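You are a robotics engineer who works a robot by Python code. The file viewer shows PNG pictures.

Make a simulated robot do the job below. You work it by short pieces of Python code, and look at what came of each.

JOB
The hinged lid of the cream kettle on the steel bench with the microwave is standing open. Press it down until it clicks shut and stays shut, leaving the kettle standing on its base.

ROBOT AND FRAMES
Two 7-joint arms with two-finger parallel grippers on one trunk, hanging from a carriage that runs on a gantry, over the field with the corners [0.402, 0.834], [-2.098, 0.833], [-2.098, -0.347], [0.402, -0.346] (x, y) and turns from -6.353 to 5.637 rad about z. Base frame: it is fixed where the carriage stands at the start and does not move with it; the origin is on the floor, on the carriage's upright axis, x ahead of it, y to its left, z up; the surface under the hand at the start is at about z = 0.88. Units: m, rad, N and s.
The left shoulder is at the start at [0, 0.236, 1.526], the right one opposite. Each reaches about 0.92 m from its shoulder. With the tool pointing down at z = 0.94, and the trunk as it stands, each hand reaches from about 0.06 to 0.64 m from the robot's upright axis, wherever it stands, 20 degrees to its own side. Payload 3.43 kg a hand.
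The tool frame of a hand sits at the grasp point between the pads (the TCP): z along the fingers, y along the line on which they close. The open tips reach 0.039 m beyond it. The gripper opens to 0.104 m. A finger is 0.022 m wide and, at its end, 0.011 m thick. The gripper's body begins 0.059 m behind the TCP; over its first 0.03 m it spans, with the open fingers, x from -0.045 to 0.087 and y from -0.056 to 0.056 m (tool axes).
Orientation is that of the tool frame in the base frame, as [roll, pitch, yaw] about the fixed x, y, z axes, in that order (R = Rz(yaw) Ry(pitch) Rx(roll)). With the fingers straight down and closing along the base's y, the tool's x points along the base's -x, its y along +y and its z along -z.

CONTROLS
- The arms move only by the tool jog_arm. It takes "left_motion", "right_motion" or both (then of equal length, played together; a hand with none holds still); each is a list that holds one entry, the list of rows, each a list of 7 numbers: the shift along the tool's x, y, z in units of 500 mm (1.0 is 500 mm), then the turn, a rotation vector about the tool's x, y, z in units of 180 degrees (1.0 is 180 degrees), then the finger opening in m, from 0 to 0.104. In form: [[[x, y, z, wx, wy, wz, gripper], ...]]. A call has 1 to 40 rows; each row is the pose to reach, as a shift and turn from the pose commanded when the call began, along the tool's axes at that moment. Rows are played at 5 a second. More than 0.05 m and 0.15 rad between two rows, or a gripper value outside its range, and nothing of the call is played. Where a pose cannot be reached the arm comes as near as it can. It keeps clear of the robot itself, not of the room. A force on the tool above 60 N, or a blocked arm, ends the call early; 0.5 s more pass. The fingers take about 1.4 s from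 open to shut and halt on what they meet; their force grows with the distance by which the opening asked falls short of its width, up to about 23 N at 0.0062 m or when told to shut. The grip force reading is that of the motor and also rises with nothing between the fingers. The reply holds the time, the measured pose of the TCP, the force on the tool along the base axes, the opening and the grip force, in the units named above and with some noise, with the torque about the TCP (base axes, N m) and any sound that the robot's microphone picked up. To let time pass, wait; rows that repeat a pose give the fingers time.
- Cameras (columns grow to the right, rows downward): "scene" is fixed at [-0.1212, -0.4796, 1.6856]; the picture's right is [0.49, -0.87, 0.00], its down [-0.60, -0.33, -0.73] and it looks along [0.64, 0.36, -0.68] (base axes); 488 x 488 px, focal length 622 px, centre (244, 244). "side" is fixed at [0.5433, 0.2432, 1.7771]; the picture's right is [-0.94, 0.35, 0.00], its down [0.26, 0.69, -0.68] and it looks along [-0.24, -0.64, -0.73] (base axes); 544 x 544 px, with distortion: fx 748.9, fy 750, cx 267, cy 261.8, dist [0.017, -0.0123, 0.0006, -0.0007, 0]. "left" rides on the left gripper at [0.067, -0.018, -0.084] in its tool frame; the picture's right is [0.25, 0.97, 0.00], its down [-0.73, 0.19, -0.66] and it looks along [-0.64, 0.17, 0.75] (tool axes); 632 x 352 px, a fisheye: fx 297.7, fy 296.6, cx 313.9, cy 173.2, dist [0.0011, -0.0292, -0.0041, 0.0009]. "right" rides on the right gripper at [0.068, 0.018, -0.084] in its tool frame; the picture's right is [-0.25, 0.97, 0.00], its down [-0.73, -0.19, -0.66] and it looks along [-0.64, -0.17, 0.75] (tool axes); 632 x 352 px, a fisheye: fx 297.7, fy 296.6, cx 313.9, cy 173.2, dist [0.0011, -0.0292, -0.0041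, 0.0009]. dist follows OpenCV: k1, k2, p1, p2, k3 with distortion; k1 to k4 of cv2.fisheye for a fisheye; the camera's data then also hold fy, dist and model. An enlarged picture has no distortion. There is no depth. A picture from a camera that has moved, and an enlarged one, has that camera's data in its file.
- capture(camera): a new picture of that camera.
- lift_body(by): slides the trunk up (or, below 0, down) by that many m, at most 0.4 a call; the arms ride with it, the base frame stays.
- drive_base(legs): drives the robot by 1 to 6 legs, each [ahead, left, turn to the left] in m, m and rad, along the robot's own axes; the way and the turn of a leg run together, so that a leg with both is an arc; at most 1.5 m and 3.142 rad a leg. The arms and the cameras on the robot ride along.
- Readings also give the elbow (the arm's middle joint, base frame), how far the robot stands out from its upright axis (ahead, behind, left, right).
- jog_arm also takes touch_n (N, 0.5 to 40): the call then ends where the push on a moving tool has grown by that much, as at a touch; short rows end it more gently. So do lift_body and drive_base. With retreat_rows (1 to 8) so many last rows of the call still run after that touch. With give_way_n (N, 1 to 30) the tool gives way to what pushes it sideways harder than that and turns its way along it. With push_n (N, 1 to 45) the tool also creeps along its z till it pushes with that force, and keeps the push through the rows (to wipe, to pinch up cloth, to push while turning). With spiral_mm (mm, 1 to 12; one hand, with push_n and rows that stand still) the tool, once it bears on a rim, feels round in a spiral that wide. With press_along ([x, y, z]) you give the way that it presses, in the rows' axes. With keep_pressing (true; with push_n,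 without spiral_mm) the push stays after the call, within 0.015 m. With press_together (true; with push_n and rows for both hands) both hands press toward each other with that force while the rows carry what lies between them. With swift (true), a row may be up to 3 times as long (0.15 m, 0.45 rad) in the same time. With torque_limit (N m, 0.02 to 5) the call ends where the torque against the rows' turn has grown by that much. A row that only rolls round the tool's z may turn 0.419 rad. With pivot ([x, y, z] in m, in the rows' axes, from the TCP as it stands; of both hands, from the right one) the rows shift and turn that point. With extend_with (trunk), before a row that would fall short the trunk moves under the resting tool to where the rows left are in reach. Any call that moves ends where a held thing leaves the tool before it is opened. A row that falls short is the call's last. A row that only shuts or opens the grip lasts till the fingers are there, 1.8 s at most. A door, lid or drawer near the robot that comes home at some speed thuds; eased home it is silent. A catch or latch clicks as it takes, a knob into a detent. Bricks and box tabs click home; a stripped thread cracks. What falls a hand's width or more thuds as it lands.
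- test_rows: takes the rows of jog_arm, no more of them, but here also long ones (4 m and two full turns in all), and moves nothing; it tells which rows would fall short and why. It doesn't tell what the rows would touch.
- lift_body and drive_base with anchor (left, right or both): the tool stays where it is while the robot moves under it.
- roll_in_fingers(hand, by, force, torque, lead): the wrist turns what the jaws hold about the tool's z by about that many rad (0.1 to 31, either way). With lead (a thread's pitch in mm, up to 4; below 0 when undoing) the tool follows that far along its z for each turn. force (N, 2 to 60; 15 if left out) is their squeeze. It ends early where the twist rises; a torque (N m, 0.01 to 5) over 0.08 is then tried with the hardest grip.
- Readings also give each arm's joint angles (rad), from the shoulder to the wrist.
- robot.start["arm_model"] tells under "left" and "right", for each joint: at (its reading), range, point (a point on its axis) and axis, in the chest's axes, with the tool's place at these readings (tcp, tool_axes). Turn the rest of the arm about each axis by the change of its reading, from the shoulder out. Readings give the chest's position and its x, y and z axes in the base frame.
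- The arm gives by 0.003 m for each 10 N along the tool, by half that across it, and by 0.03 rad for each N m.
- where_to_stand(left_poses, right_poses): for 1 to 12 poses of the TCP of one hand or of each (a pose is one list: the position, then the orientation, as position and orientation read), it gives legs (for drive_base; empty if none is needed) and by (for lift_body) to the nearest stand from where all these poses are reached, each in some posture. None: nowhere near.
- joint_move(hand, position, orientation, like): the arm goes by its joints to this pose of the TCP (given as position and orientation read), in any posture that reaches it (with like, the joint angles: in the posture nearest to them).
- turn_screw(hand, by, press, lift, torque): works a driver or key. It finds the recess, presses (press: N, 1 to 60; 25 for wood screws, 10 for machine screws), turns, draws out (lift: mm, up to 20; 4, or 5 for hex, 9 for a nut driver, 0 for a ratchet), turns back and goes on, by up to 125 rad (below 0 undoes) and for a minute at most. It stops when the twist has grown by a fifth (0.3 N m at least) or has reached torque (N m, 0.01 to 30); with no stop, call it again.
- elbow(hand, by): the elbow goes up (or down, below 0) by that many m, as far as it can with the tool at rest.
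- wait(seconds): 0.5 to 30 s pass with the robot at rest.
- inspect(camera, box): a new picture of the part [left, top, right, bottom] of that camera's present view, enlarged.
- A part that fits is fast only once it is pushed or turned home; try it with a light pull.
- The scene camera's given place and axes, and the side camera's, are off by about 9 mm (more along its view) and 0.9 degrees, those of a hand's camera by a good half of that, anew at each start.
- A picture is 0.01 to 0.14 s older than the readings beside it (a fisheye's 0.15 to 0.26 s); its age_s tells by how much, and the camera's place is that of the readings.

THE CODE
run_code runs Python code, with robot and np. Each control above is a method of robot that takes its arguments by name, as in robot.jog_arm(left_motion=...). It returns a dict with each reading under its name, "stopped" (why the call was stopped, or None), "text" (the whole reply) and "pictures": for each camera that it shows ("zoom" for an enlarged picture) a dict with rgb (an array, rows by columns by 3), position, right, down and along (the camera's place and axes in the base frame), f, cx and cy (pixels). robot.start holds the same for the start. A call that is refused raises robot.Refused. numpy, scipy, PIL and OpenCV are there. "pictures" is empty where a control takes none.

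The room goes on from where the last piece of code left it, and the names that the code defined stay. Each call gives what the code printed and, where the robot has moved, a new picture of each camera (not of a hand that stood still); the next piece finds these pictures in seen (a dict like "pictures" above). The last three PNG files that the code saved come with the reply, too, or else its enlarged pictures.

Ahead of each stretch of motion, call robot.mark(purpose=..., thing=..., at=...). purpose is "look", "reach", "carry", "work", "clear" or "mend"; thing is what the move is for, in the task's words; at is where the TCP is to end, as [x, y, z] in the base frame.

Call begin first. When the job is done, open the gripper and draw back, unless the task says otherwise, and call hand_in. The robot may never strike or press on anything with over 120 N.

Request:
begin()

```text
The code runs in /workdir/runs/start0.
time_s: 0.0
left_position: [0.4743, -0.0213, 1.0007]
left_orientation: [3.141, 0.0, 3.141]
left_force: [0.2, 0.8, -0.1]
left_moment: [-0.01, 0.01, 0.0]
left_width: 0.1039
left_finger_force: 0.1
left_joint angles: [-0.496, 0.433, -0.045, 1.204, 2.51, 1.943, 3.005]
left_elbow: [0.1436, 0.158, 1.2439]
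right_position: [0.284, -0.4184, 1.0]
right_orientation: [-3.141, 0.0, 3.141]
right_force: [0.1, -0.5, 0.4]
right_moment: [0.02, 0.02, -0.01]
right_width: 0.104
right_finger_force: 0.0
right_joint angles: [0.571, -0.389, 0.278, 1.789, 2.445, 2.065, 1.874]
right_elbow: [-0.0384, -0.2119, 1.2122]
trunk travel left (down, up): [-0.54, 0.1]
robot x, y, heading: [0.0016, -0.0016, -0.0]
stands out: [0.525, 0.137, 0.332, 0.483]
chest position: [0.0003, 0.0003, 1.5271]
chest axes: [[1.0, 0.0, 0.0], [0.0, 1.0, 0.0], [0.0, 0.0, 1.0]]
at 0 s; pictures: scene, right, left, side
```

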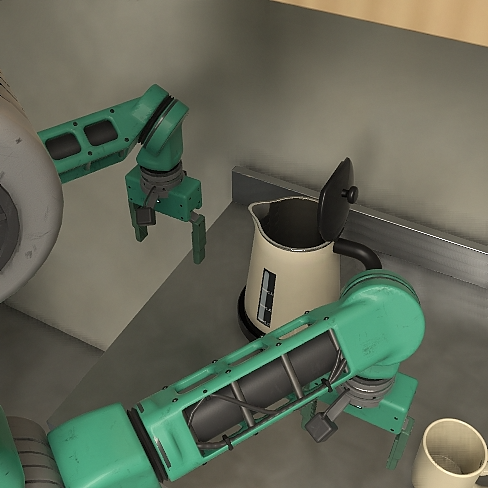

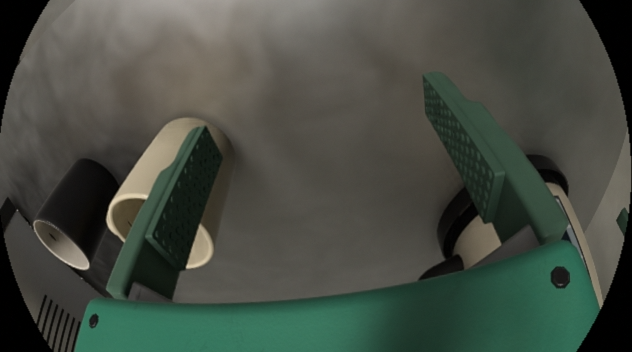

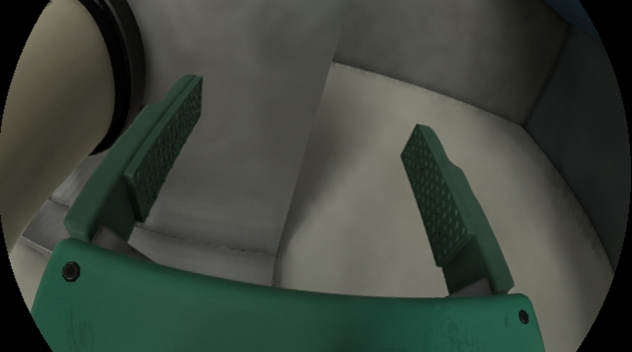

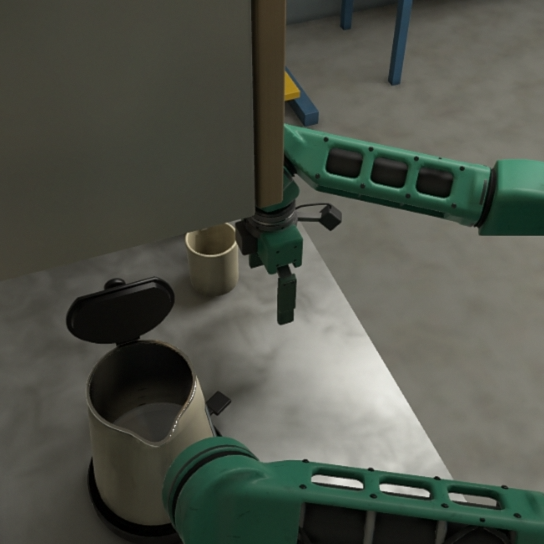

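```python
from PIL import Image
import cv2
print(robot.start.keys())
for k,p in robot.start['pictures'].items():
    print(k,{a:(b if a!='rgb' else b.shape) for a,b in p.items()})
z1=robot.inspect(camera='scene',box=[220,140,400,350])['pictures']['zoom']
z2=robot.inspect(camera='side',box=[40,260,260,544])['pictures']['zoom']
for n,p in (('z1',z1),('z2',z2)):
    print({a:(b if a!='rgb' else b.shape) for a,b in p.items()})
    Image.fromarray(p['rgb']).save(n+'.png')
print(robot.start['arm_model'])
```

```text
dict_keys(['stopped', 'text', 'time_s', 'left_position', 'left_orientation', 'left_force', 'left_moment', 'left_width', 'left_finger_force', 'left_joint angles', 'left_elbow', 'right_position', 'right_orientation', 'right_force', 'right_moment', 'right_width', 'right_finger_force', 'right_joint angles', 'right_elbow', 'trunk travel left (down, up)', 'robot x, y, heading', 'stands out', 'chest position', 'chest axes', 'pictures', 'arm_model'])
scene {'position': array([-0.1212, -0.4796,  1.6856]), 'right': array([ 0.489 , -0.8723,  0.    ]), 'down': array([-0.5961, -0.3342, -0.73  ]), 'along': array([ 0.6368,  0.357 , -0.6834]), 'f': 622.5, 'cx': 244.0, 'cy': 244.0, 'age_s': 0.038, 'rgb': (488, 488, 3)}
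right {'position': array([ 0.2156, -0.3978,  1.0836]), 'right': array([ 0.2529,  0.9675, -0.0011]), 'down': array([ 0.7287, -0.1896,  0.658 ]), 'along': array([ 0.6365, -0.1672, -0.753 ]), 'f': 297.7, 'cx': 313.9, 'cy': 173.2, 'fy': 296.6, 'dist': array([ 0.0011, -0.0292, -0.0041,  0.0009]), 'model': 'fisheye', 'age_s': 0.216, 'rgb': (352, 632, 3)}
left {'position': array([ 0.4095, -0.0385,  1.0842]), 'right': array([-2.516e-01,  9.678e-01, -7.000e-04]), 'down': array([0.7299, 0.1903, 0.6565]), 'along': array([ 0.6354,  0.1646, -0.7544]), 'f': 297.7, 'cx': 313.9, 'cy': 173.2, 'fy': 296.6, 'dist': array([ 0.0011, -0.0292, -0.0041,  0.0009]), 'model': 'fisheye', 'age_s': 0.231, 'rgb': (352, 632, 3)}
side {'position': array([0.5433, 0.2432, 1.7771]), 'right': array([-0.9367,  0.3502,  0.    ]), 'down': array([ 0.2563,  0.6855, -0.6815]), 'along': array([-0.2387, -0.6383, -0.7319]), 'f': 748.9, 'cx': 267.0, 'cy': 261.8, 'fy': 750.0, 'dist': array([ 0.017 , -0.0123,  0.0006, -0.0007,  0.    ]), 'model': 'radial', 'age_s': 0.055, 'rgb': (544, 544, 3)}
{'position': array([-0.1212, -0.4796,  1.6856]), 'right': array([ 0.489 , -0.8723,  0.    ]), 'down': array([-0.5961, -0.3342, -0.73  ]), 'along': array([ 0.6368,  0.357 , -0.6834]), 'f': 1446.7, 'cx': 90.6, 'cy': 241.7, 'age_s': 0.038, 'rgb': (488, 488, 3)}
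{'position': array([0.5433, 0.2432, 1.7771]), 'right': array([-0.9367,  0.3502,  0.    ]), 'down': array([ 0.2563,  0.6855, -0.6815]), 'along': array([-0.2387, -0.6383, -0.7319]), 'f': 1440.6, 'cx': 496.5, 'cy': 3.4, 'age_s': 0.055, 'rgb': (544, 544, 3)}
{'left': {'at': [-0.49567, 0.43249, -0.04485, 1.20463, 2.51013, 1.94185, 3.00563], 'range': [[-1.8675, 1.8675], [-1.15192, 2.16421], [-0.45379, 1.65806], [0.03491, 2.56563], [-2.86234, 2.86234], [-2.86234, 2.86234], [-3.00197, 3.00197]], 'point': [[0.0, 0.2359, 0.1028], [0.0, 0.2359, 0.0], [0.0596, 0.2037, -0.1468], [0.1439, 0.1581, -0.2823], [0.2506, 0.1004, -0.3173], [0.4758, -0.0214, -0.3118], [0.4758, -0.0214, -0.3818]], 'axis': [[0.0, 0.0, 1.0], [-0.4756, -0.8796, 0.0], [-0.4756, -0.8796, 0.0], [-0.4756, -0.8796, 0.0], [-0.8794, 0.4755, -0.0214], [-0.117, 0.8579, 0.5003], [0.0002, -0.0002, 1.0]], 'slides': [False, False, False, False, False, False, False], 'tcp': [0.4758, -0.0213, -0.5263], 'tool_axes': [[-1.0, 0.0002, 0.0002], [0.0002, 1.0, 0.0002], [-0.0002, 0.0002, -1.0]]}, 'right': {'at': [0.56985, -0.38973, 0.27698, 1.78966, 2.44468, 2.0649, 1.87466], 'range': [[-1.8675, 1.8675], [-1.15192, 2.16421], [-0.45379, 1.65806], [0.03491, 2.56563], [-2.86234, 2.86234], [-2.86234, 2.86234], [-3.00197, 3.00197]], 'point': [[0.0, -0.2359, 0.1028], [0.0, -0.2359, 0.0], [-0.0517, -0.2028, -0.1495], [-0.0357, -0.2131, -0.3144], [0.0686, -0.2798, -0.339], [0.283, -0.4172, -0.3119], [0.283, -0.4172, -0.3819]], 'axis': [[0.0, 0.0, -1.0], [-0.5395, -0.842, 0.0], [-0.5395, -0.842, 0.0], [-0.5395, -0.842, 0.0], [0.8372, -0.5365, 0.1059], [0.8266, 0.259, -0.4997], [0.0006, 0.0, -1.0]], 'slides': [False, False, False, False, False, False, False], 'tcp': [0.2831, -0.4172, -0.5264], 'tool_axes': [[-1.0, 0.0002, -0.0006], [0.0002, 1.0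, 0.0], [0.0006, 0.0, -1.0]]}}
at 0 s; pictures: z1.png, z2.png
```

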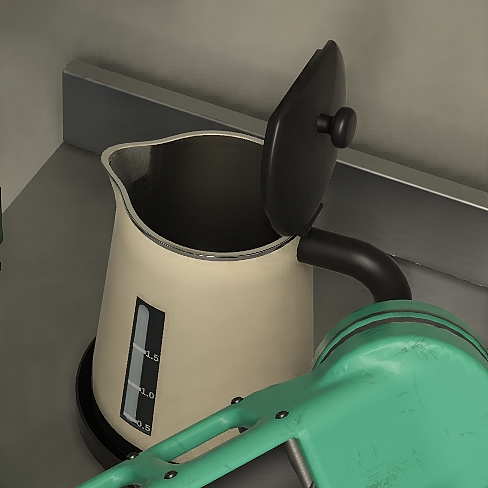

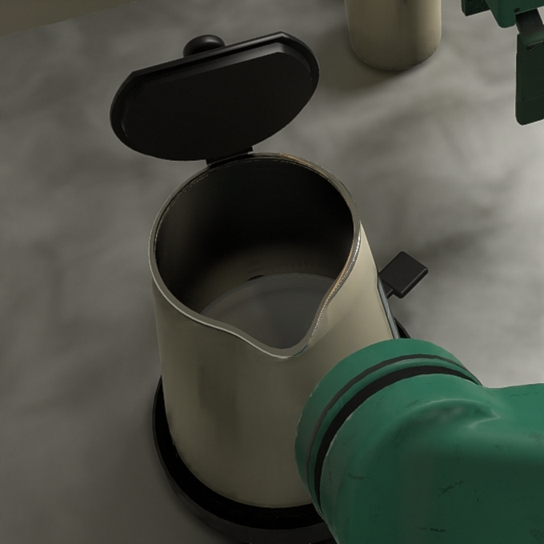

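```python
z3=robot.inspect(camera='scene',box=[240,145,370,275])['pictures']['zoom']
z4=robot.inspect(camera='side',box=[55,270,235,450])['pictures']['zoom']
for n,p in (('z3',z3),('z4',z4)):
    print({a:(b if a!='rgb' else b.shape) for a,b in p.items()})
    im=p['rgb'].astype(float)/255
    im=(im**0.6*255).astype(np.uint8)
    Image.fromarray(im).resize((im.shape[1]*2,im.shape[0]*2),Image.BICUBIC).save(n+'.png')
```

```text
{'position': array([-0.1212, -0.4796,  1.6856]), 'right': array([ 0.489 , -0.8723,  0.    ]), 'down': array([-0.5961, -0.3342, -0.73  ]), 'along': array([ 0.6368,  0.357 , -0.6834]), 'f': 2336.9, 'cx': 15.0, 'cy': 371.6, 'age_s': 0.038, 'rgb': (488, 488, 3)}
{'position': array([0.5433, 0.2432, 1.7771]), 'right': array([-0.9367,  0.3502,  0.    ]), 'down': array([ 0.2563,  0.6855, -0.6815]), 'along': array([-0.2387, -0.6383, -0.7319]), 'f': 2267.4, 'cx': 640.6, 'cy': -24.5, 'age_s': 0.055, 'rgb': (544, 544, 3)}
at 0 s; pictures: z3.png, z4.png
```

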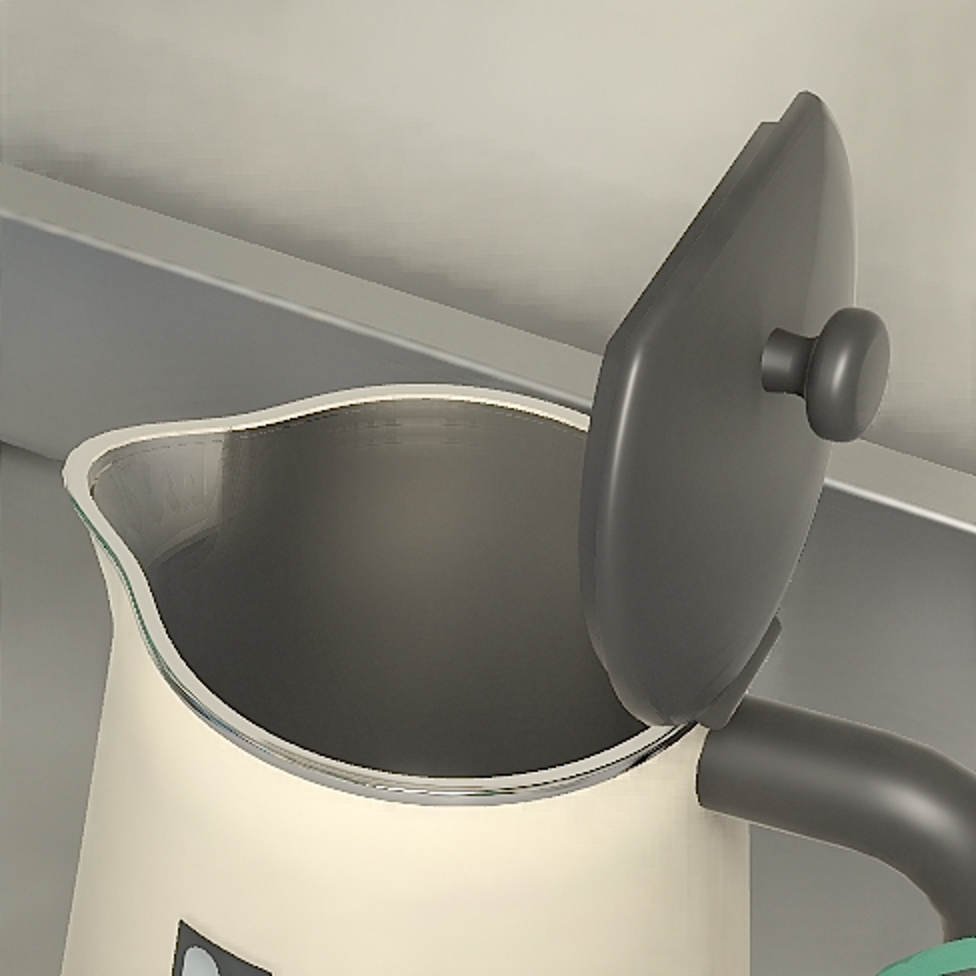

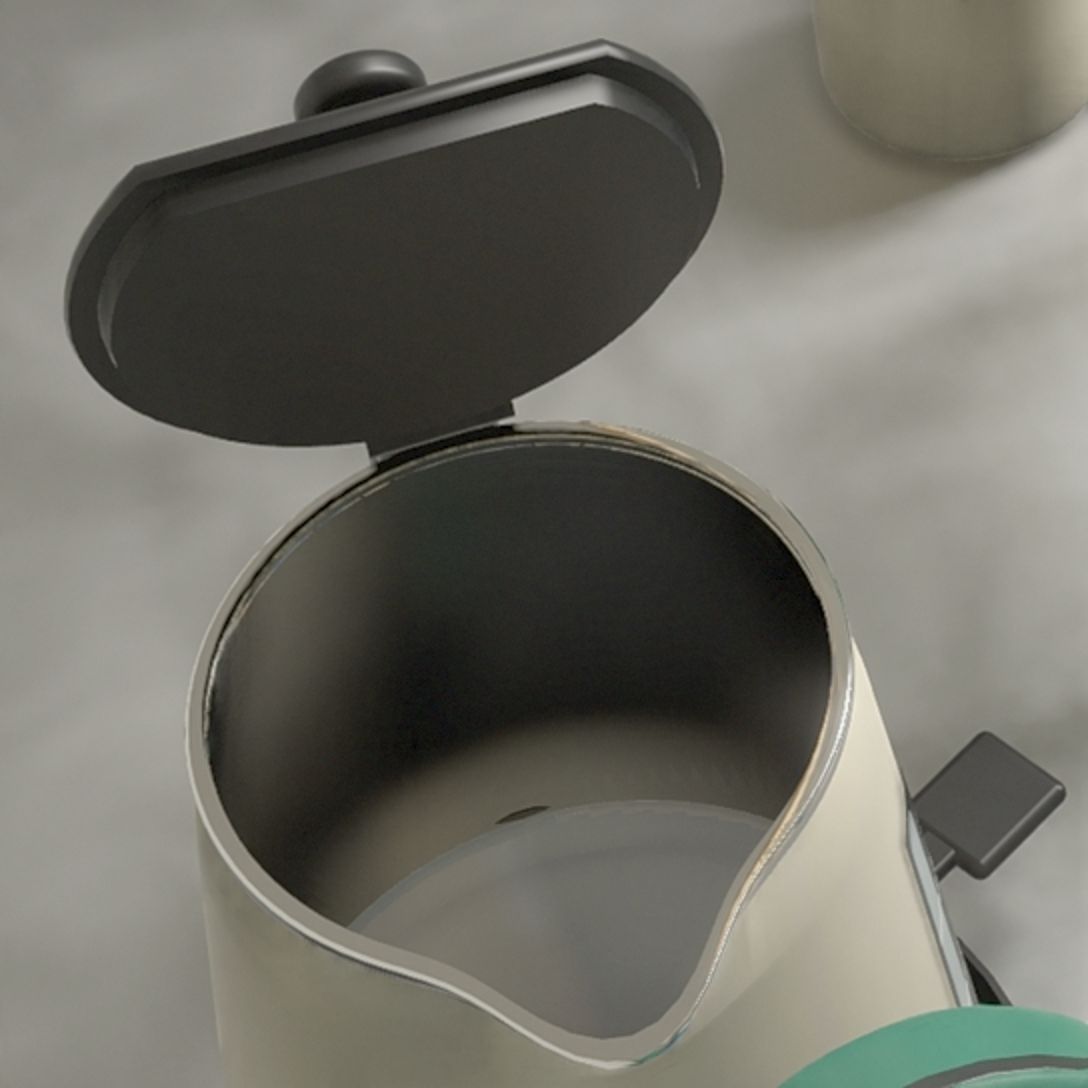

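```python
def ray(p,u,v):
    if p.get('model')=='fisheye':
        K=np.array([[p['f'],0,p['cx']],[0,p['fy'],p['cy']],[0,0,1]])
        x,y=cv2.fisheye.undistortPoints(np.array([[[u,v]]],float),K,np.array(p['dist']))[0,0]
    elif p.get('model')=='radial':
        K=np.array([[p['f'],0,p['cx']],[0,p['fy'],p['cy']],[0,0,1]])
        x,y=cv2.undistortPoints(np.array([[[u,v]]],float),K,np.array(p['dist']))[0,0]
    else:
        x=(u-p['cx'])/p['f'];y=(v-p['cy'])/p['f']
    d=x*p['right']+y*p['down']+p['along']
    return np.array(p['position']),d/np.linalg.norm(d)
def proj(p,X):
    X=np.atleast_2d(X)-p['position']
    c=np.stack([X@p['right'],X@p['down'],X@p['along']],1)
    if p.get('model')=='fisheye':
        K=np.array([[p['f'],0,p['cx']],[0,p['fy'],p['cy']],[0,0,1]])
        return cv2.fisheye.projectPoints(c[None],np.zeros(3),np.zeros(3),K,np.array(p['dist']))[0][0]
    if p.get('model')=='radial':
        K=np.array([[p['f'],0,p['cx']],[0,p['fy'],p['cy']],[0,0,1]])
        return cv2.projectPoints(c,np.zeros(3),np.zeros(3),K,np.array(p['dist']))[0][:,0]
    return np.stack([p['cx']+p['f']*c[:,0]/c[:,2],p['cy']+p['f']*c[:,1]/c[:,2]],1)
def tri(*rays):
    A=np.zeros((3,3));b=np.zeros(3)
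    for o,d in rays:
        M=np.eye(3)-np.outer(d,d);A+=M;b+=M@o
    X=np.linalg.solve(A,b)
    return X,[round(float(np.linalg.norm(np.cross(X-o,d))),4) for o,d in rays]
def onz(r,z):
    o,d=r;return o+d*(z-o[2])/d[2]
np.set_printoptions(precision=4,suppress=True)
pts={'spout':((66,470),(628,1062)),'cornerfar':((805,92),(135,167)),'cornernear':((612,345),(603,41)),
'knob':((848,375),(361,92)),'hingefar':((779,622),(370,455)),'hingenear':((712,725),(514,410))}
P={}
for k,(a,b) in pts.items():
    P[k],e=tri(ray(z3,a[0]/2,a[1]/2),ray(z4,b[0]/2,b[1]/2));print(k,P[k],e)
# rim
rs=[(430,385),(330,393),(540,398),(170,665),(250,735),(350,775),(470,790),(580,772),(660,735)]
rd=[(188,740),(210,630),(290,520),(560,422),(680,440),(780,500),(840,600),(850,690),(215,845),(280,915)]
def circ(Q):
    A=np.c_[2*Q[:,:2],np.ones(len(Q))];s=np.linalg.lstsq(A,(Q[:,:2]**2).sum(1),rcond=None)[0]
    return s[:2],np.sqrt(s[2]+s[0]**2+s[1]**2)
for z in (1.04,1.05,1.06,1.07,1.08,1.09):
    print(z,circ(np.array([onz(ray(z3,u/2,v/2),z) for u,v in rs])),circ(np.array([onz(ray(z4,u/2,v/2),z) for u,v in rd])))
z5=robot.inspect(camera='scene',box=[110,160,230,280])['pictures']['zoom']
z6=robot.inspect(camera='side',box=[220,195,360,335])['pictures']['zoom']
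z7=robot.inspect(camera='scene',box=[290,350,428,488])['pictures']['zoom']
def sv(n,p,g=0.7,s=2):
    im=p['rgb'].astype(float)/255
    im=(im**g*255).astype(np.uint8)
    Image.fromarray(im).resize((im.shape[1]*s,im.shape[0]*s),Image.BICUBIC).save(n+'.png')
sv('z5',z5);sv('z6',z6);sv('z7',z7)
```

```text
spout [ 0.507  -0.1438  1.0976] [0.008, 0.008]
cornerfar [ 0.5472 -0.2684  1.2062] [0.0062, 0.0062]
cornernear [ 0.4672 -0.2685  1.2049] [0.0077, 0.0077]
knob [ 0.5076 -0.2958  1.1801] [0.006, 0.006]
hingefar [ 0.5233 -0.2826  1.1023] [0.0027, 0.0027]
hingenear [ 0.4947 -0.2831  1.1004] [0.0045, 0.0045]
1.04 (array([ 0.5674, -0.1927]), np.float64(0.06441865185412876)) (array([ 0.5081, -0.2696]), np.float64(0.06371792704096371))
1.05 (array([ 0.5568, -0.1971]), np.float64(0.06342084126159339)) (array([ 0.5086, -0.2626]), np.float64(0.06285348629966278))
1.06 (array([ 0.5461, -0.2016]), np.float64(0.06242303066905693)) (array([ 0.5091, -0.2556]), np.float64(0.061989045558367505))
1.07 (array([ 0.5354, -0.206 ]), np.float64(0.06142522007652297)) (array([ 0.5096, -0.2487]), np.float64(0.06112460481707144))
1.08 (array([ 0.5248, -0.2105]), np.float64(0.06042740948398415)) (array([ 0.51  , -0.2417]), np.float64(0.06026016407577183))
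1.09 (array([ 0.5141, -0.2149]), np.float64(0.05942959889144848)) (array([ 0.5105, -0.2348]), np.float64(0.059395723334476305))
at 0 s; pictures: z5.png, z6.png, z7.png
```

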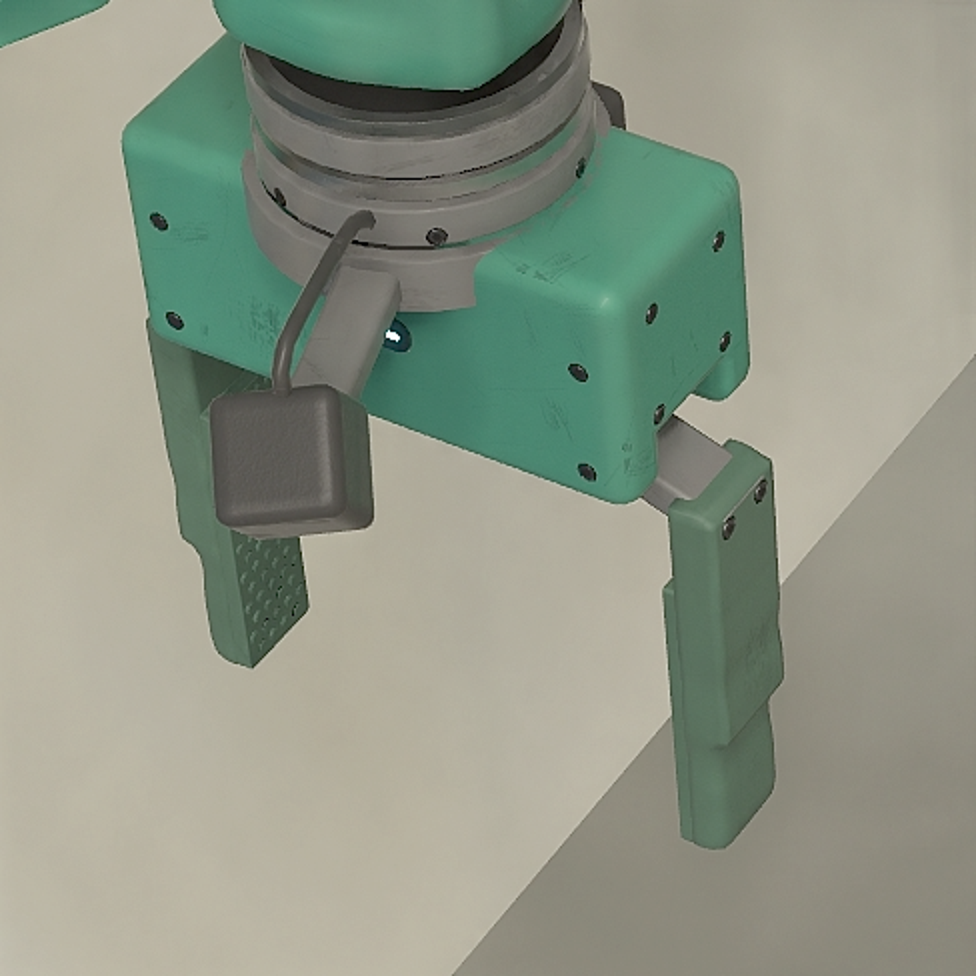

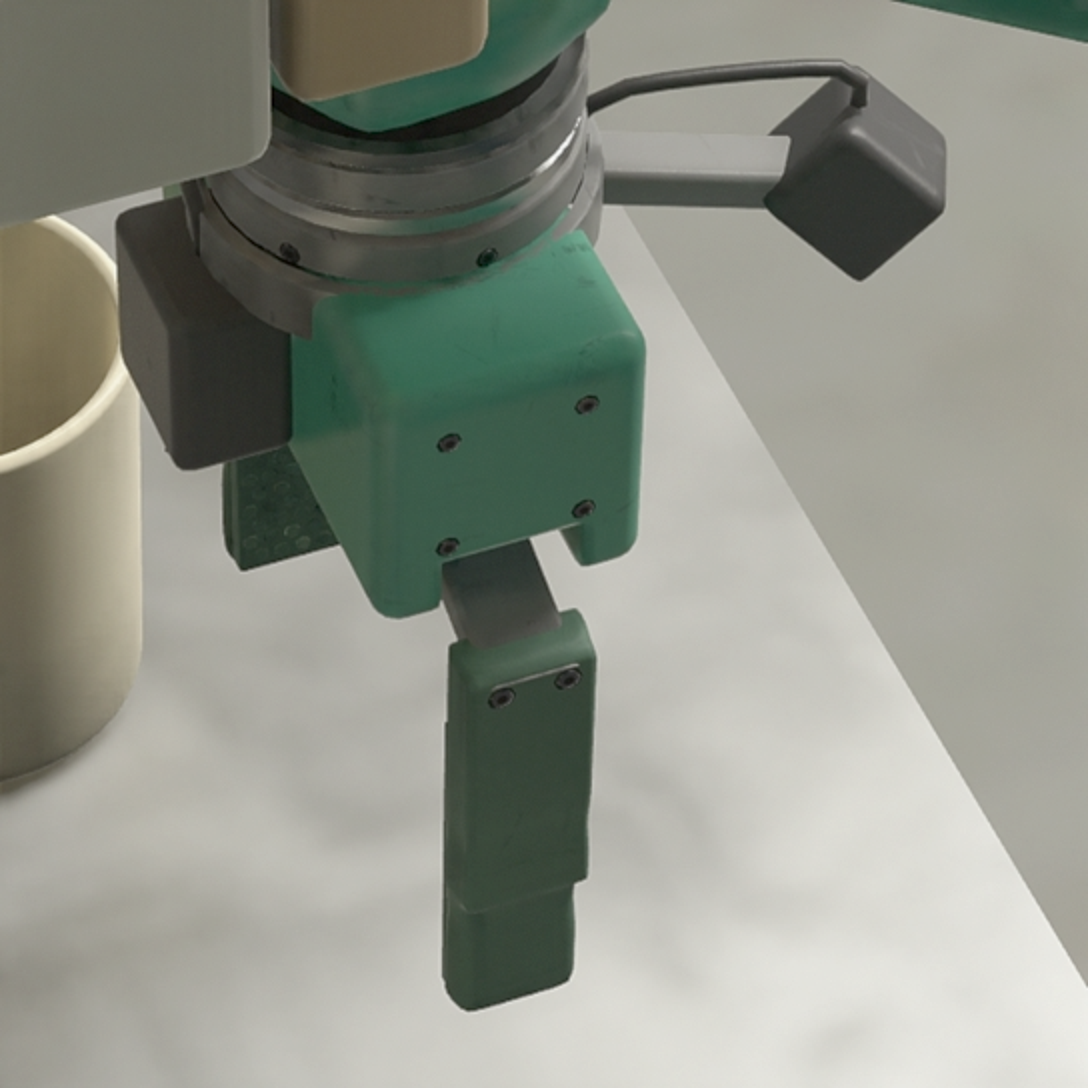

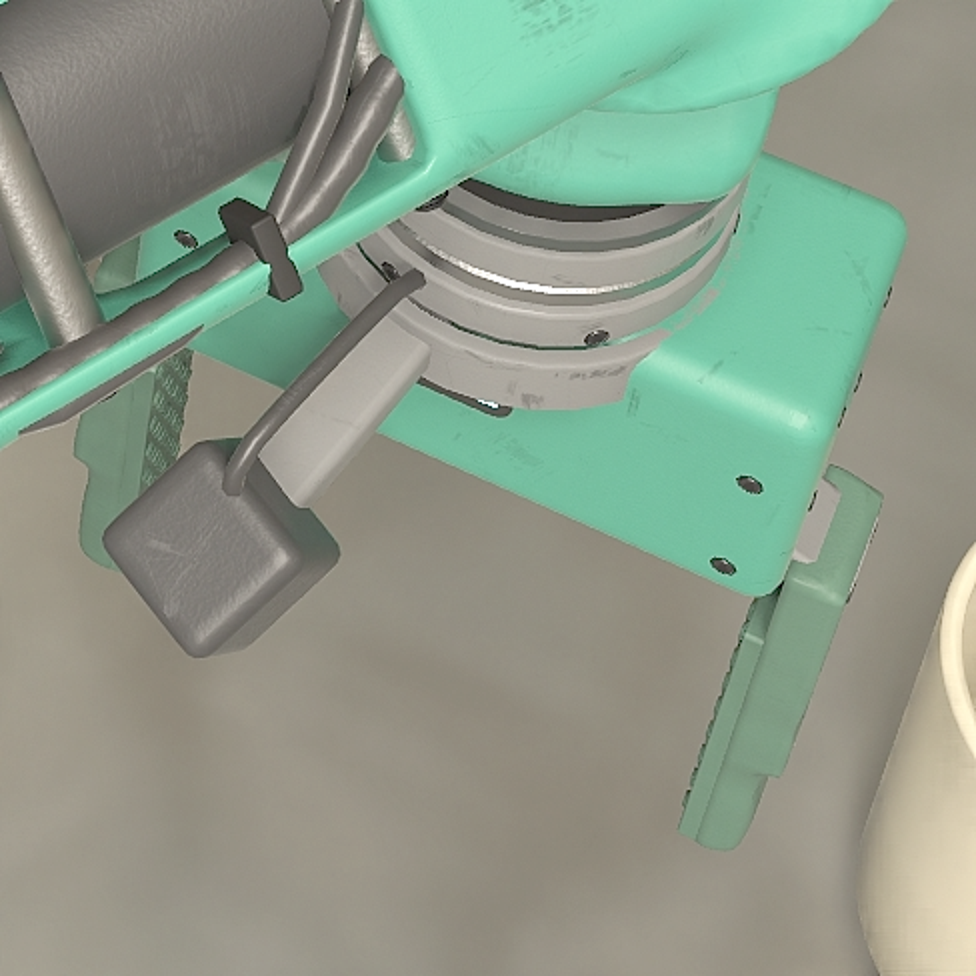

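```python
from scipy.optimize import least_squares
from scipy.spatial.transform import Rotation as Rot
L=np.array(robot.start['left_position']);Rr=np.array(robot.start['right_position'])
known=[('scene',z5,(253,667),L+[-.011,.052,-.039]),('scene',z5,(309,608),L+[.011,.052,-.039]),('scene',z5,(682,837),L+[-.011,-.052,-.039]),
('scene',z7,(679,830),Rr+[-.011,-.052,-.039]),
('side',z6,(444,977),Rr+[.011,.052,-.039]),('side',z6,(243,570),Rr+[.011,-.052,-.039]),('side',z6,(519,998),Rr+[0,.063,-.039])]
for c,p,uv,X in known: print(c,uv,proj(p,X)*2)
def adj(p,q):
    p=dict(p);R=Rot.from_rotvec(q[3:]).as_matrix()
    p['position']=p['position']+q[:3]
    for k in('right','down','along'):p[k]=R@p[k]
    return p
def res(x):
    q={'scene':x[:6],'side':x[6:12]};r=[]
    for k in q: r+=list(q[k][:3]/0.007)+list(q[k][3:]/0.011)
    for c,p,uv,X in known: r+=list((proj(adj(p,q[c]),X)[0]*2-uv)/6)
    a3=adj(z3,q['scene']);a4=adj(z4,q['side'])
    for k,(a,b) in pts.items():
        o1,d1=ray(a3,a[0]/2,a[1]/2);o2,d2=ray(a4,b[0]/2,b[1]/2)
        n=np.cross(d1,d2);n/=np.linalg.norm(n)
        r.append((o1-o2)@n/(0.005 if 'hinge' in k else 0.002))
    cx,cy,cz,cr=x[12:]
    for p,ll in((a3,rs),(a4,rd)):
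        for u,v in ll:
            Q=onz(ray(p,u/2,v/2),cz);r.append((np.hypot(Q[0]-cx,Q[1]-cy)-cr)/0.002)
    return np.array(r)
s=least_squares(res,np.r_[np.zeros(12),.51,-.22,1.1,.06]);print(s.x,s.cost)
q={'scene':s.x[:6],'side':s.x[6:12]}
a3=adj(z3,q['scene']);a4=adj(z4,q['side'])
for k,(a,b) in pts.items():
    P[k],e=tri(ray(a3,a[0]/2,a[1]/2),ray(a4,b[0]/2,b[1]/2));print(k,P[k],e)
S=robot.start['pictures']
sv('s1',S['scene']);sv('s2',S['side']);sv('s3',S['right'])
```

```text
scene (253, 667) [[320.8824 728.9752]]
scene (309, 608) [[382.2535 665.9114]]
scene (682, 837) [[746.5851 904.5602]]
scene (679, 830) [[759.8094 959.237 ]]
side (444, 977) [[471.517  934.7235]]
side (243, 570) [[274.5487 536.7861]]
side (519, 998) [[551.0921 962.8674]]
[-0.0077 -0.0127  0.0077 -0.0004  0.0125 -0.0172 -0.0089  0.0009 -0.0075
 -0.0086  0.0029  0.0038  0.5019 -0.2383  1.0905  0.0588] 12.438969778263903
spout [ 0.5017 -0.1584  1.0867] [0.0014, 0.0014]
cornerfar [ 0.5424 -0.2862  1.1955] [0.0001, 0.0001]
cornernear [ 0.4612 -0.2848  1.1957] [0.0017, 0.0017]
knob [ 0.5019 -0.3134  1.1697] [0.0003, 0.0003]
hingefar [ 0.5176 -0.3002  1.0904] [0.0028, 0.0028]
hingenear [ 0.4886 -0.3003  1.0891] [0.0009, 0.0009]
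at 0 s; pictures: s1.png, s2.png, s3.png
```

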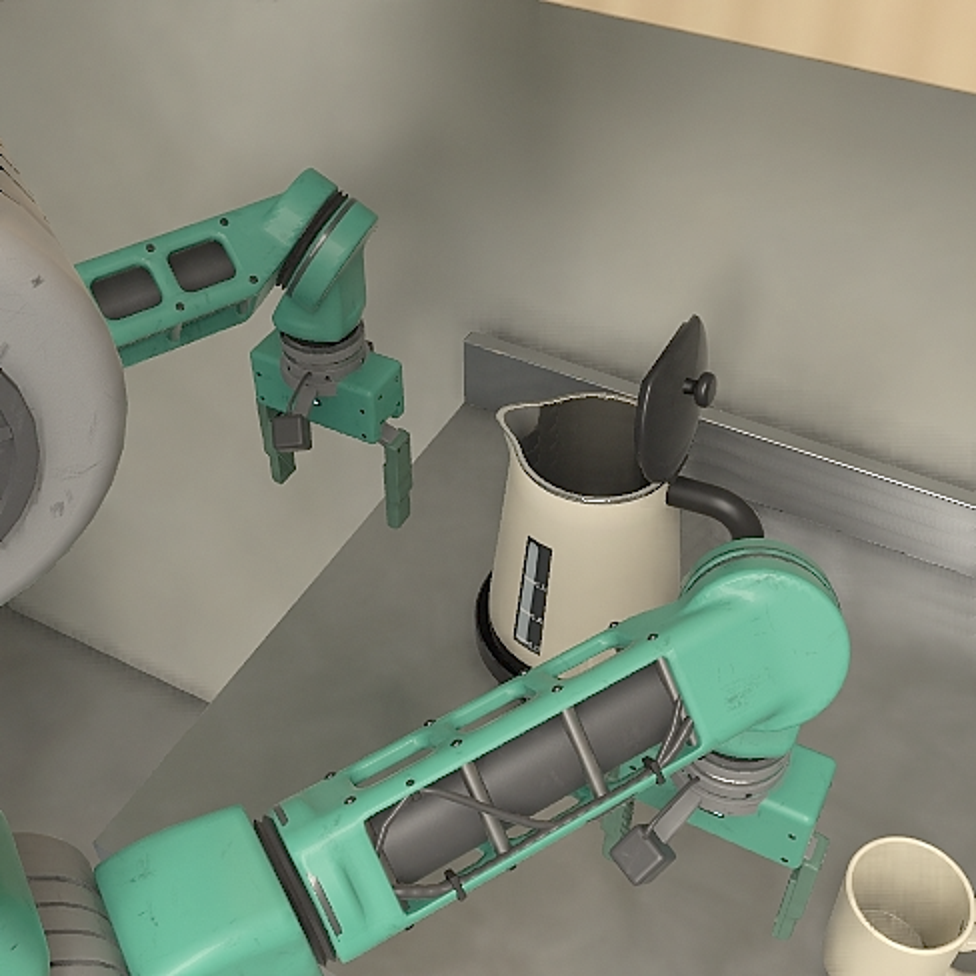

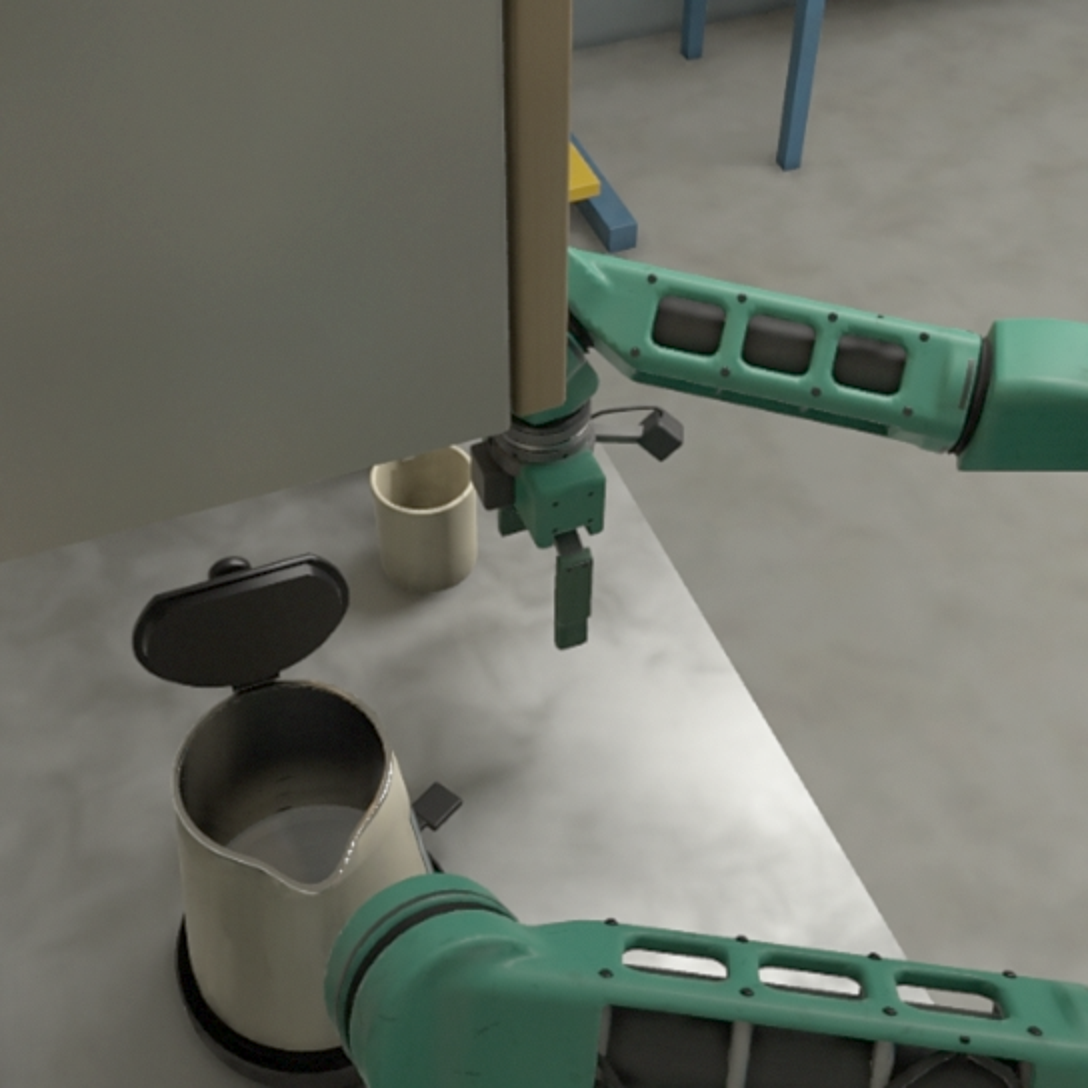

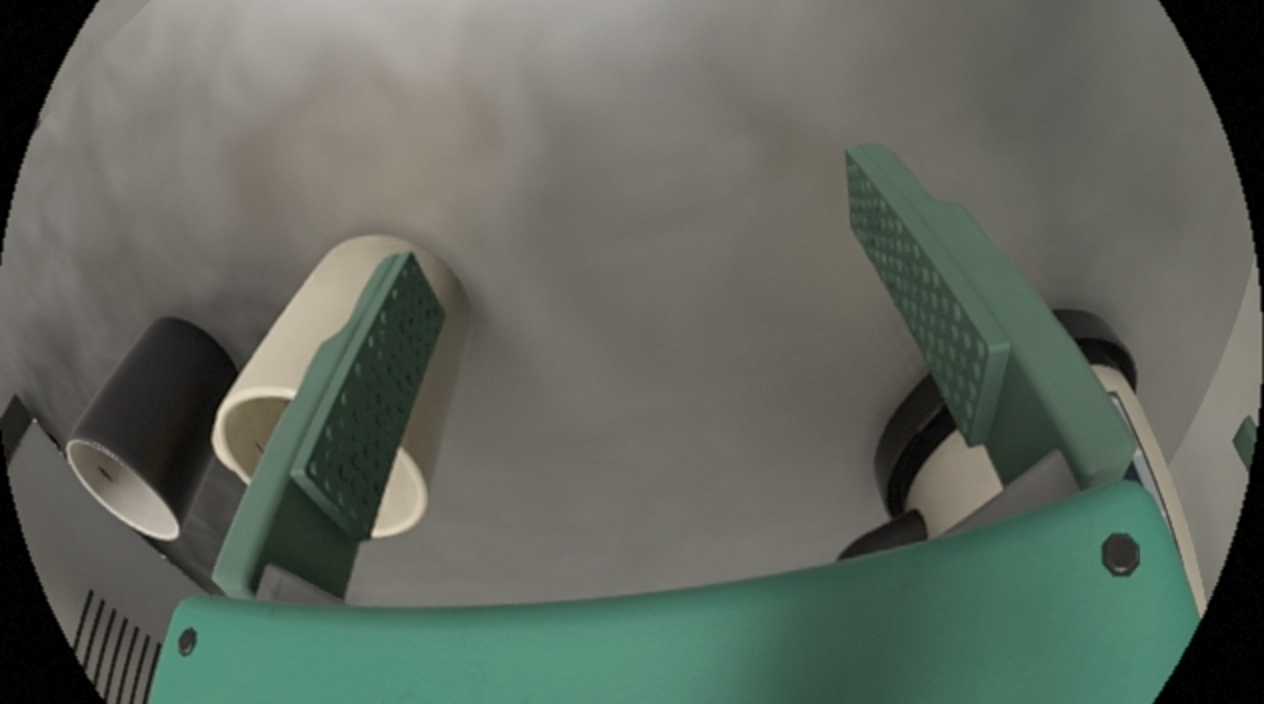

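```python
sc=adj(S['scene'],q['scene']);sd=adj(S['side'],q['side'])
o,d1=ray(sc,270,0);_,d2=ray(sc,488,46.5);n=np.cross(d1,d2)
o2,d=ray(sd,563/2,403/2);t=(o-o2)@n/(d@n);C=o2+t*d;print('cupboard corner',C)
print(onz(ray(sc,270,0),C[2]),onz(ray(sc,488,46.5),C[2]),onz(ray(sd,0,281),C[2]),onz(ray(sd,255,214),C[2]))
print('mug',tri(ray(sc,910/2,897/2),ray(sd,424/2,478/2)))
print('splash',onz(ray(sc,465/2,403/2),.88),onz(ray(sc,976/2,580/2),.88))
for uv in[(846,151),(851,226),(412,253),(445,312)]:
    o,d=ray(S['right'],uv[0]/2,uv[1]/2)
    y=Rr[1]+(.052 if uv[0]>600 else -.052)
    print(o+d*(y-o[1])/d[1]-Rr, onz((o,d),Rr[2]-.039)-Rr)
print(np.round(res(s.x),1))
```

```text
cupboard corner [ 0.4027 -0.086   1.4505]
[ 0.4019 -0.2332  1.4505] [ 0.4009 -0.4382  1.4505] [ 0.578  -0.0785  1.4505] [ 0.4224 -0.0809  1.4505]
mug (array([ 0.3331, -0.5387,  0.9709]), [0.0009, 0.0009])
splash [ 0.7162 -0.0055  0.88  ] [ 0.7146 -0.5176  0.88  ]
[-0.0165  0.052  -0.0243] [-0.0095  0.0563 -0.039 ]
[ 0.0015  0.052  -0.0244] [ 0.011   0.0563 -0.039 ]
[-0.0084 -0.052  -0.0401] [-0.0089 -0.0514 -0.039 ]
[ 0.012  -0.052  -0.0406] [ 0.0109 -0.0511 -0.039 ]
[-1.1 -1.8  1.1 -0.   1.1 -1.6 -1.3  0.1 -1.1 -0.8  0.3  0.3 -0.1  0.5
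  0.6 -0.2 -1.2 -0.2  0.   0.5 -0.8 -0.9  0.3  0.2  0.   0.3  1.4  0.1
  1.7  0.3 -1.1 -0.3 -0.2 -0.   0.2 -0.5 -0.4 -0.2  0.2  0.2  0.2 -0.2
 -0.4 -0.2 -0.2  0.2  0.3  0.2  0.4  0.3  0.4]
at 0 s; pictures: none, as the robot has not moved
```

```python
from scipy.spatial.transform import Slerp
H=np.array([0.502,-0.300,1.092]);A0=np.radians(80)
TH=np.radians(42)
def Rtool(phi):
    R0=np.array([[-np.cos(TH),0,np.sin(TH)],[0,1,0],[-np.sin(TH),0,-np.cos(TH)]])
    return Rot.from_rotvec([phi,0,0])*Rot.from_matrix(R0)
TIP=np.array([0.009,0,0.038])
def lidpt(a,al,no): return H+al*np.array([0,np.cos(a),np.sin(a)])+no*np.array([0,-np.sin(a),np.cos(a)])
def pose(a,no=0.031):
    f=max(a,0)/A0
    R=Rtool(np.radians(55)*f)
    return lidpt(a,0.075-0.004*f,no)-R.apply(TIP),R
def rows(p0,R0,poses,g):
    out=[]
    for i,(p,R) in enumerate(poses):
        out.append([float(v) for v in list(R0.inv().apply(p-p0)/0.5)+list((R0.inv()*R).as_rotvec()/np.pi)+[g[i] if hasattr(g,'__len__') else g]])
    return [out]
def cur(r): return np.array(r['right_position']),Rot.from_euler('xyz',r['right_orientation'])
p0,R0=cur(robot.start)
p1,R1=pose(A0,0.031+0.03)
print(p1,R1.as_euler('xyz'),(R0.inv()*R1).magnitude())
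N=14;sl=Slerp([0,1],Rot.concatenate([R0,R1]))
ctrl=np.array([0.35,-0.42,1.16])
way=[];g=[]
for i in range(1,N+1):
    t=i/N;u=0.5*t+0.5*(3*t*t-2*t**3)
    way.append(((1-u)**2*p0+2*u*(1-u)*ctrl+u*u*p1,sl(u)));g.append(max(0,0.104*(1-i/10)))
arc=[pose(a) for a in np.linspace(A0,0,12)]
for p,R in way+arc: print(p,'tip',p+R.apply(TIP),'wrist',p+R.apply([0,0,-.214]),'cam',p+R.apply([.068,.018,-.084]))
print(robot.test_rows(right_motion=rows(p0,R0,way+arc,g+[0]*12))['text'])
```

```text
[ 0.4833 -0.3758  1.1922] [2.0506 0.3939 2.5061] 1.1904686108351243
[ 0.2898 -0.4185  1.0135] tip [ 0.2819 -0.4168  0.9753] wrist [ 0.2835 -0.4267  1.2273] cam [ 0.2196 -0.4026  1.0962]
[ 0.2977 -0.4183  1.0305] tip [ 0.2914 -0.4145  0.9921] wrist [ 0.2831 -0.4373  1.2431] cam [ 0.2248 -0.4052  1.1111]
[ 0.3078 -0.4177  1.0496] tip [ 0.3033 -0.4115  1.0114] wrist [ 0.283  -0.4492  1.2599] cam [ 0.2315 -0.4077  1.1277]
[ 0.3199 -0.4165  1.0699] tip [ 0.3175 -0.4076  1.032 ] wrist [ 0.2834 -0.4617  1.2759] cam [ 0.2399 -0.4098  1.1445]
[ 0.3339 -0.4146  1.0903] tip [ 0.3339 -0.4028  1.0531] wrist [ 0.2846 -0.4739  1.29  ] cam [ 0.25   -0.411   1.1608]
[ 0.3496 -0.412   1.1099] tip [ 0.3522 -0.3973  1.0738] wrist [ 0.2869 -0.485   1.3011] cam [ 0.2618 -0.4112  1.1755]
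[ 0.3668 -0.4086  1.128 ] tip [ 0.372  -0.3911  1.0935] wrist [ 0.2904 -0.4946  1.3085] cam [ 0.2752 -0.41    1.1882]
[ 0.3851 -0.4044  1.1441] tip [ 0.3929 -0.3844  1.1115] wrist [ 0.2953 -0.502   1.3121] cam [ 0.29   -0.4077  1.1985]
[ 0.4039 -0.3997  1.1579] tip [ 0.4142 -0.3775  1.1274] wrist [ 0.3016 -0.5072  1.312 ] cam [ 0.3057 -0.404   1.2062]
[ 0.4227 -0.3945  1.1691] tip [ 0.4353 -0.3704  1.1411] wrist [ 0.309  -0.51    1.3089] cam [ 0.3218 -0.3995  1.2116]
[ 0.4408 -0.3892  1.1779] tip [ 0.4554 -0.3636  1.1523] wrist [ 0.3172 -0.5108  1.3034] cam [ 0.3378 -0.3942  1.2149]
[ 0.4575 -0.3841  1.1845] tip [ 0.4738 -0.3574  1.1612] wrist [ 0.3256 -0.5099  1.2966] cam [ 0.3528 -0.3888  1.2164]
[ 0.4719 -0.3795  1.1892] tip [ 0.4896 -0.352   1.1679] wrist [ 0.3335 -0.5081  1.2896] cam [ 0.366  -0.3836  1.2169]
[ 0.4833 -0.3758  1.1922] tip [ 0.502  -0.3477  1.1725] wrist [ 0.3401 -0.5061  1.2834] cam [ 0.3765 -0.3793  1.2166]
[ 0.4833 -0.3463  1.187 ] tip [ 0.502  -0.3182  1.1673] wrist [ 0.3401 -0.4765  1.2782] cam [ 0.3765 -0.3498  1.2114]
[ 0.4833 -0.3347  1.1914] tip [ 0.502  -0.3084  1.1693] wrist [ 0.3401 -0.4565  1.2936] cam [ 0.3765 -0.3361  1.216 ]
[ 0.4833 -0.3226  1.1943] tip [ 0.502  -0.2984  1.1701] wrist [ 0.3401 -0.4351  1.3068] cam [ 0.3765 -0.3219  1.219 ]
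[ 0.4833 -0.3104  1.1958] tip [ 0.502  -0.2883  1.1696] wrist [ 0.3401 -0.4126  1.3177] cam [ 0.3765 -0.3074  1.2204]
[ 0.4833 -0.298   1.1958] tip [ 0.502  -0.2784  1.1678] wrist [ 0.3401 -0.3892  1.3261] cam [ 0.3765 -0.293   1.22  ]
[ 0.4833 -0.2858  1.1944] tip [ 0.502  -0.2687  1.1647] wrist [ 0.3401 -0.3653  1.3321] cam [ 0.3765 -0.2787  1.218 ]
[ 0.4833 -0.2739  1.1914] tip [ 0.502  -0.2594  1.1604] wrist [ 0.3401 -0.3411  1.3355] cam [ 0.3765 -0.2648  1.2143]
[ 0.4833 -0.2625  1.187 ] tip [ 0.502  -0.2508  1.1548] wrist [ 0.3401 -0.3169  1.3365] cam [ 0.3765 -0.2514  1.2091]
[ 0.4833 -0.2518  1.1813] tip [ 0.502  -0.2429  1.1482] wrist [ 0.3401 -0.2929  1.335 ] cam [ 0.3765 -0.2388  1.2023]
[ 0.4833 -0.2418  1.1744] tip [ 0.502  -0.2359  1.1407] wrist [ 0.3401 -0.2695  1.331 ] cam [ 0.3765 -0.2271  1.1942]
[ 0.4833 -0.2329  1.1663] tip [ 0.502  -0.2299  1.1322] wrist [ 0.3401 -0.2467  1.3248] cam [ 0.3765 -0.2164  1.1848]
[ 0.4833 -0.225   1.1573] tip [ 0.502 -0.225  1.123] wrist [ 0.3401 -0.225   1.3163] cam [ 0.3765 -0.207   1.1742]
right hand would fall short: row 8, 9, 10, 11, 12, 13, 14, 15, 16, 17, 18, 19, 20, 21, 22, 23, 24, 25, 26 (row 8: joint 5 at its end (1 is at the shoulder); short by 0.011 m and 0.052 rad; another posture of the arm reaches the last pose; with extend_with the robot looks for a place from which the rows are in reach)
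at 0 s; pictures: scene, side
```

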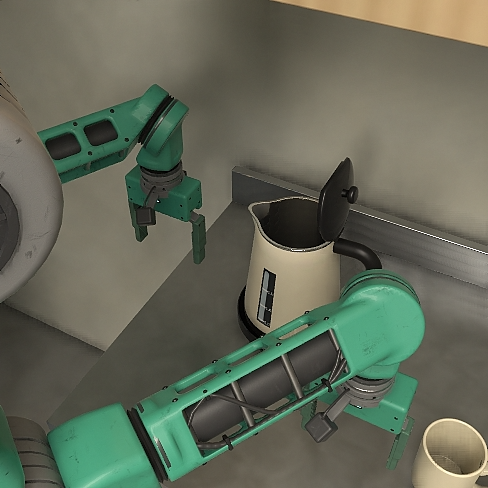

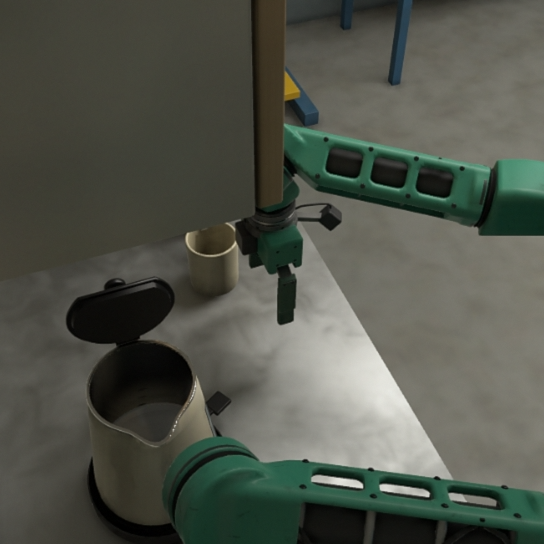

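```python
AM=robot.start['arm_model'];CH=np.array(robot.start['chest position'])
def fk(h,qq,ch=CH):
    m=AM[h];R=np.eye(3);t=np.zeros(3);ps=[]
    for i in range(7):
        pt=np.array(m['point'][i]);Ri=Rot.from_rotvec(np.array(m['axis'][i])*(qq[i]-m['at'][i])).as_matrix()
        ps.append(R@pt+t+ch)
        t=t+R@(pt-Ri@pt);R=R@Ri
    return R@np.array(m['tcp'])+t+ch,R@np.array(m['tool_axes']).T,ps
def ik(h,p,R,q0,ch=CH):
    q0=np.array(q0)
    def f(qq):
        pp,RR,_=fk(h,qq,ch)
        return np.r_[(pp-p)*10,(Rot.from_matrix(RR)*R.inv()).as_rotvec()*2,(qq-q0)*0.01]
    return least_squares(f,q0).x
def track(h,pa,Ra,pb,Rb,q0,n=5):
    sl=Slerp([0,1],Rot.concatenate([Ra,Rb]))
    for u in np.linspace(0,1,n+1)[1:]: q0=ik(h,pa+(pb-pa)*u,sl(u),q0)
    return q0
qs=robot.start['right_joint angles']
for th in (30,36,42,50):
    TH=np.radians(th)
    for ph in (-15,0,15,30):
        R=Rtool(np.radians(ph))
        qa=track('right',p0,R0,lidpt(A0,.072,.05)-R.apply(TIP),R,qs)
        qb=track('right',p0,R0,lidpt(0,.075,.031)-R.apply(TIP),R,qs)
        print(th,ph,np.round(qa,2),np.round(fk('right',qa)[2][5],3),np.round(qb,2))
```

```text
30 -15 [ 0.11 -0.17  0.4   1.9   2.36  1.91  2.29] [ 0.384 -0.279  1.387] [-0.18 -0.18  0.33  1.86  2.25  1.83  2.61]
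30 0 [ 0.26 -0.13  0.4   1.87  2.61  2.01  2.26] [ 0.384 -0.337  1.395] [-0.03 -0.19  0.33  1.89  2.56  1.82  2.59]
30 15 [ 0.39 -0.07  0.39  1.8   2.85  2.08  2.25] [ 0.384 -0.394  1.387] [ 0.12 -0.18  0.32  1.87  2.86  1.81  2.58]
30 30 [ 0.51 -0.02  0.36  1.71  3.09  2.12  2.27] [ 0.384 -0.448  1.365] [ 0.26 -0.16  0.3   1.82  3.15  1.81  2.55]
36 -15 [ 0.13 -0.23  0.36  1.98  2.47  1.74  2.36] [ 0.361 -0.282  1.374] [-0.18 -0.25  0.3   1.93  2.32  1.65  2.7 ]
36 0 [ 0.27 -0.19  0.37  1.95  2.73  1.83  2.33] [ 0.361 -0.337  1.381] [-0.03 -0.26  0.3   1.96  2.63  1.64  2.68]
36 15 [ 0.41 -0.15  0.36  1.88  2.97  1.91  2.33] [ 0.361 -0.391  1.374] [ 0.12 -0.26  0.29  1.94  2.94  1.63  2.65]
36 30 [ 0.52 -0.09  0.34  1.78  3.2   1.96  2.34] [ 0.361 -0.442  1.353] [ 0.26 -0.24  0.28  1.88  3.23  1.64  2.61]
42 -15 [ 0.15 -0.3   0.33  2.04  2.59  1.55  2.42] [ 0.34  -0.287  1.359] [-0.18 -0.31  0.27  1.98  2.39  1.47  2.79]
42 0 [ 0.29 -0.26  0.34  2.01  2.84  1.65  2.39] [ 0.34  -0.337  1.365] [-0.03 -0.33  0.27  2.01  2.7   1.45  2.76]
42 15 [ 0.42 -0.21  0.33  1.94  3.08  1.73  2.38] [ 0.34  -0.387  1.359] [ 0.12 -0.32  0.26  2.    3.02  1.45  2.71]
42 30 [ 0.53 -0.16  0.32  1.85  3.3   1.8   2.39] [ 0.34  -0.434  1.339] [ 0.25 -0.3   0.25  1.94  3.31  1.46  2.67]
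50 -15 [ 0.18 -0.38  0.28  2.1   2.75  1.3   2.48] [ 0.314 -0.293  1.335] [-0.17 -0.39  0.22  2.04  2.46  1.21  2.9 ]
50 0 [ 0.31 -0.34  0.29  2.07  3.    1.4   2.44] [ 0.314 -0.337  1.341] [-0.03 -0.4   0.22  2.06  2.79  1.19  2.85]
50 15 [ 0.43 -0.3   0.29  2.01  3.23  1.5   2.43] [ 0.314 -0.381  1.335] [ 0.11 -0.4   0.22  2.05  3.11  1.19  2.79]
50 30 [ 0.53 -0.25  0.29  1.93  3.44  1.57  2.45] [ 0.314 -0.421  1.318] [ 0.23 -0.39  0.22  1.99  3.41  1.22  2.73]
at 0 s; pictures: none, as the robot has not moved
```

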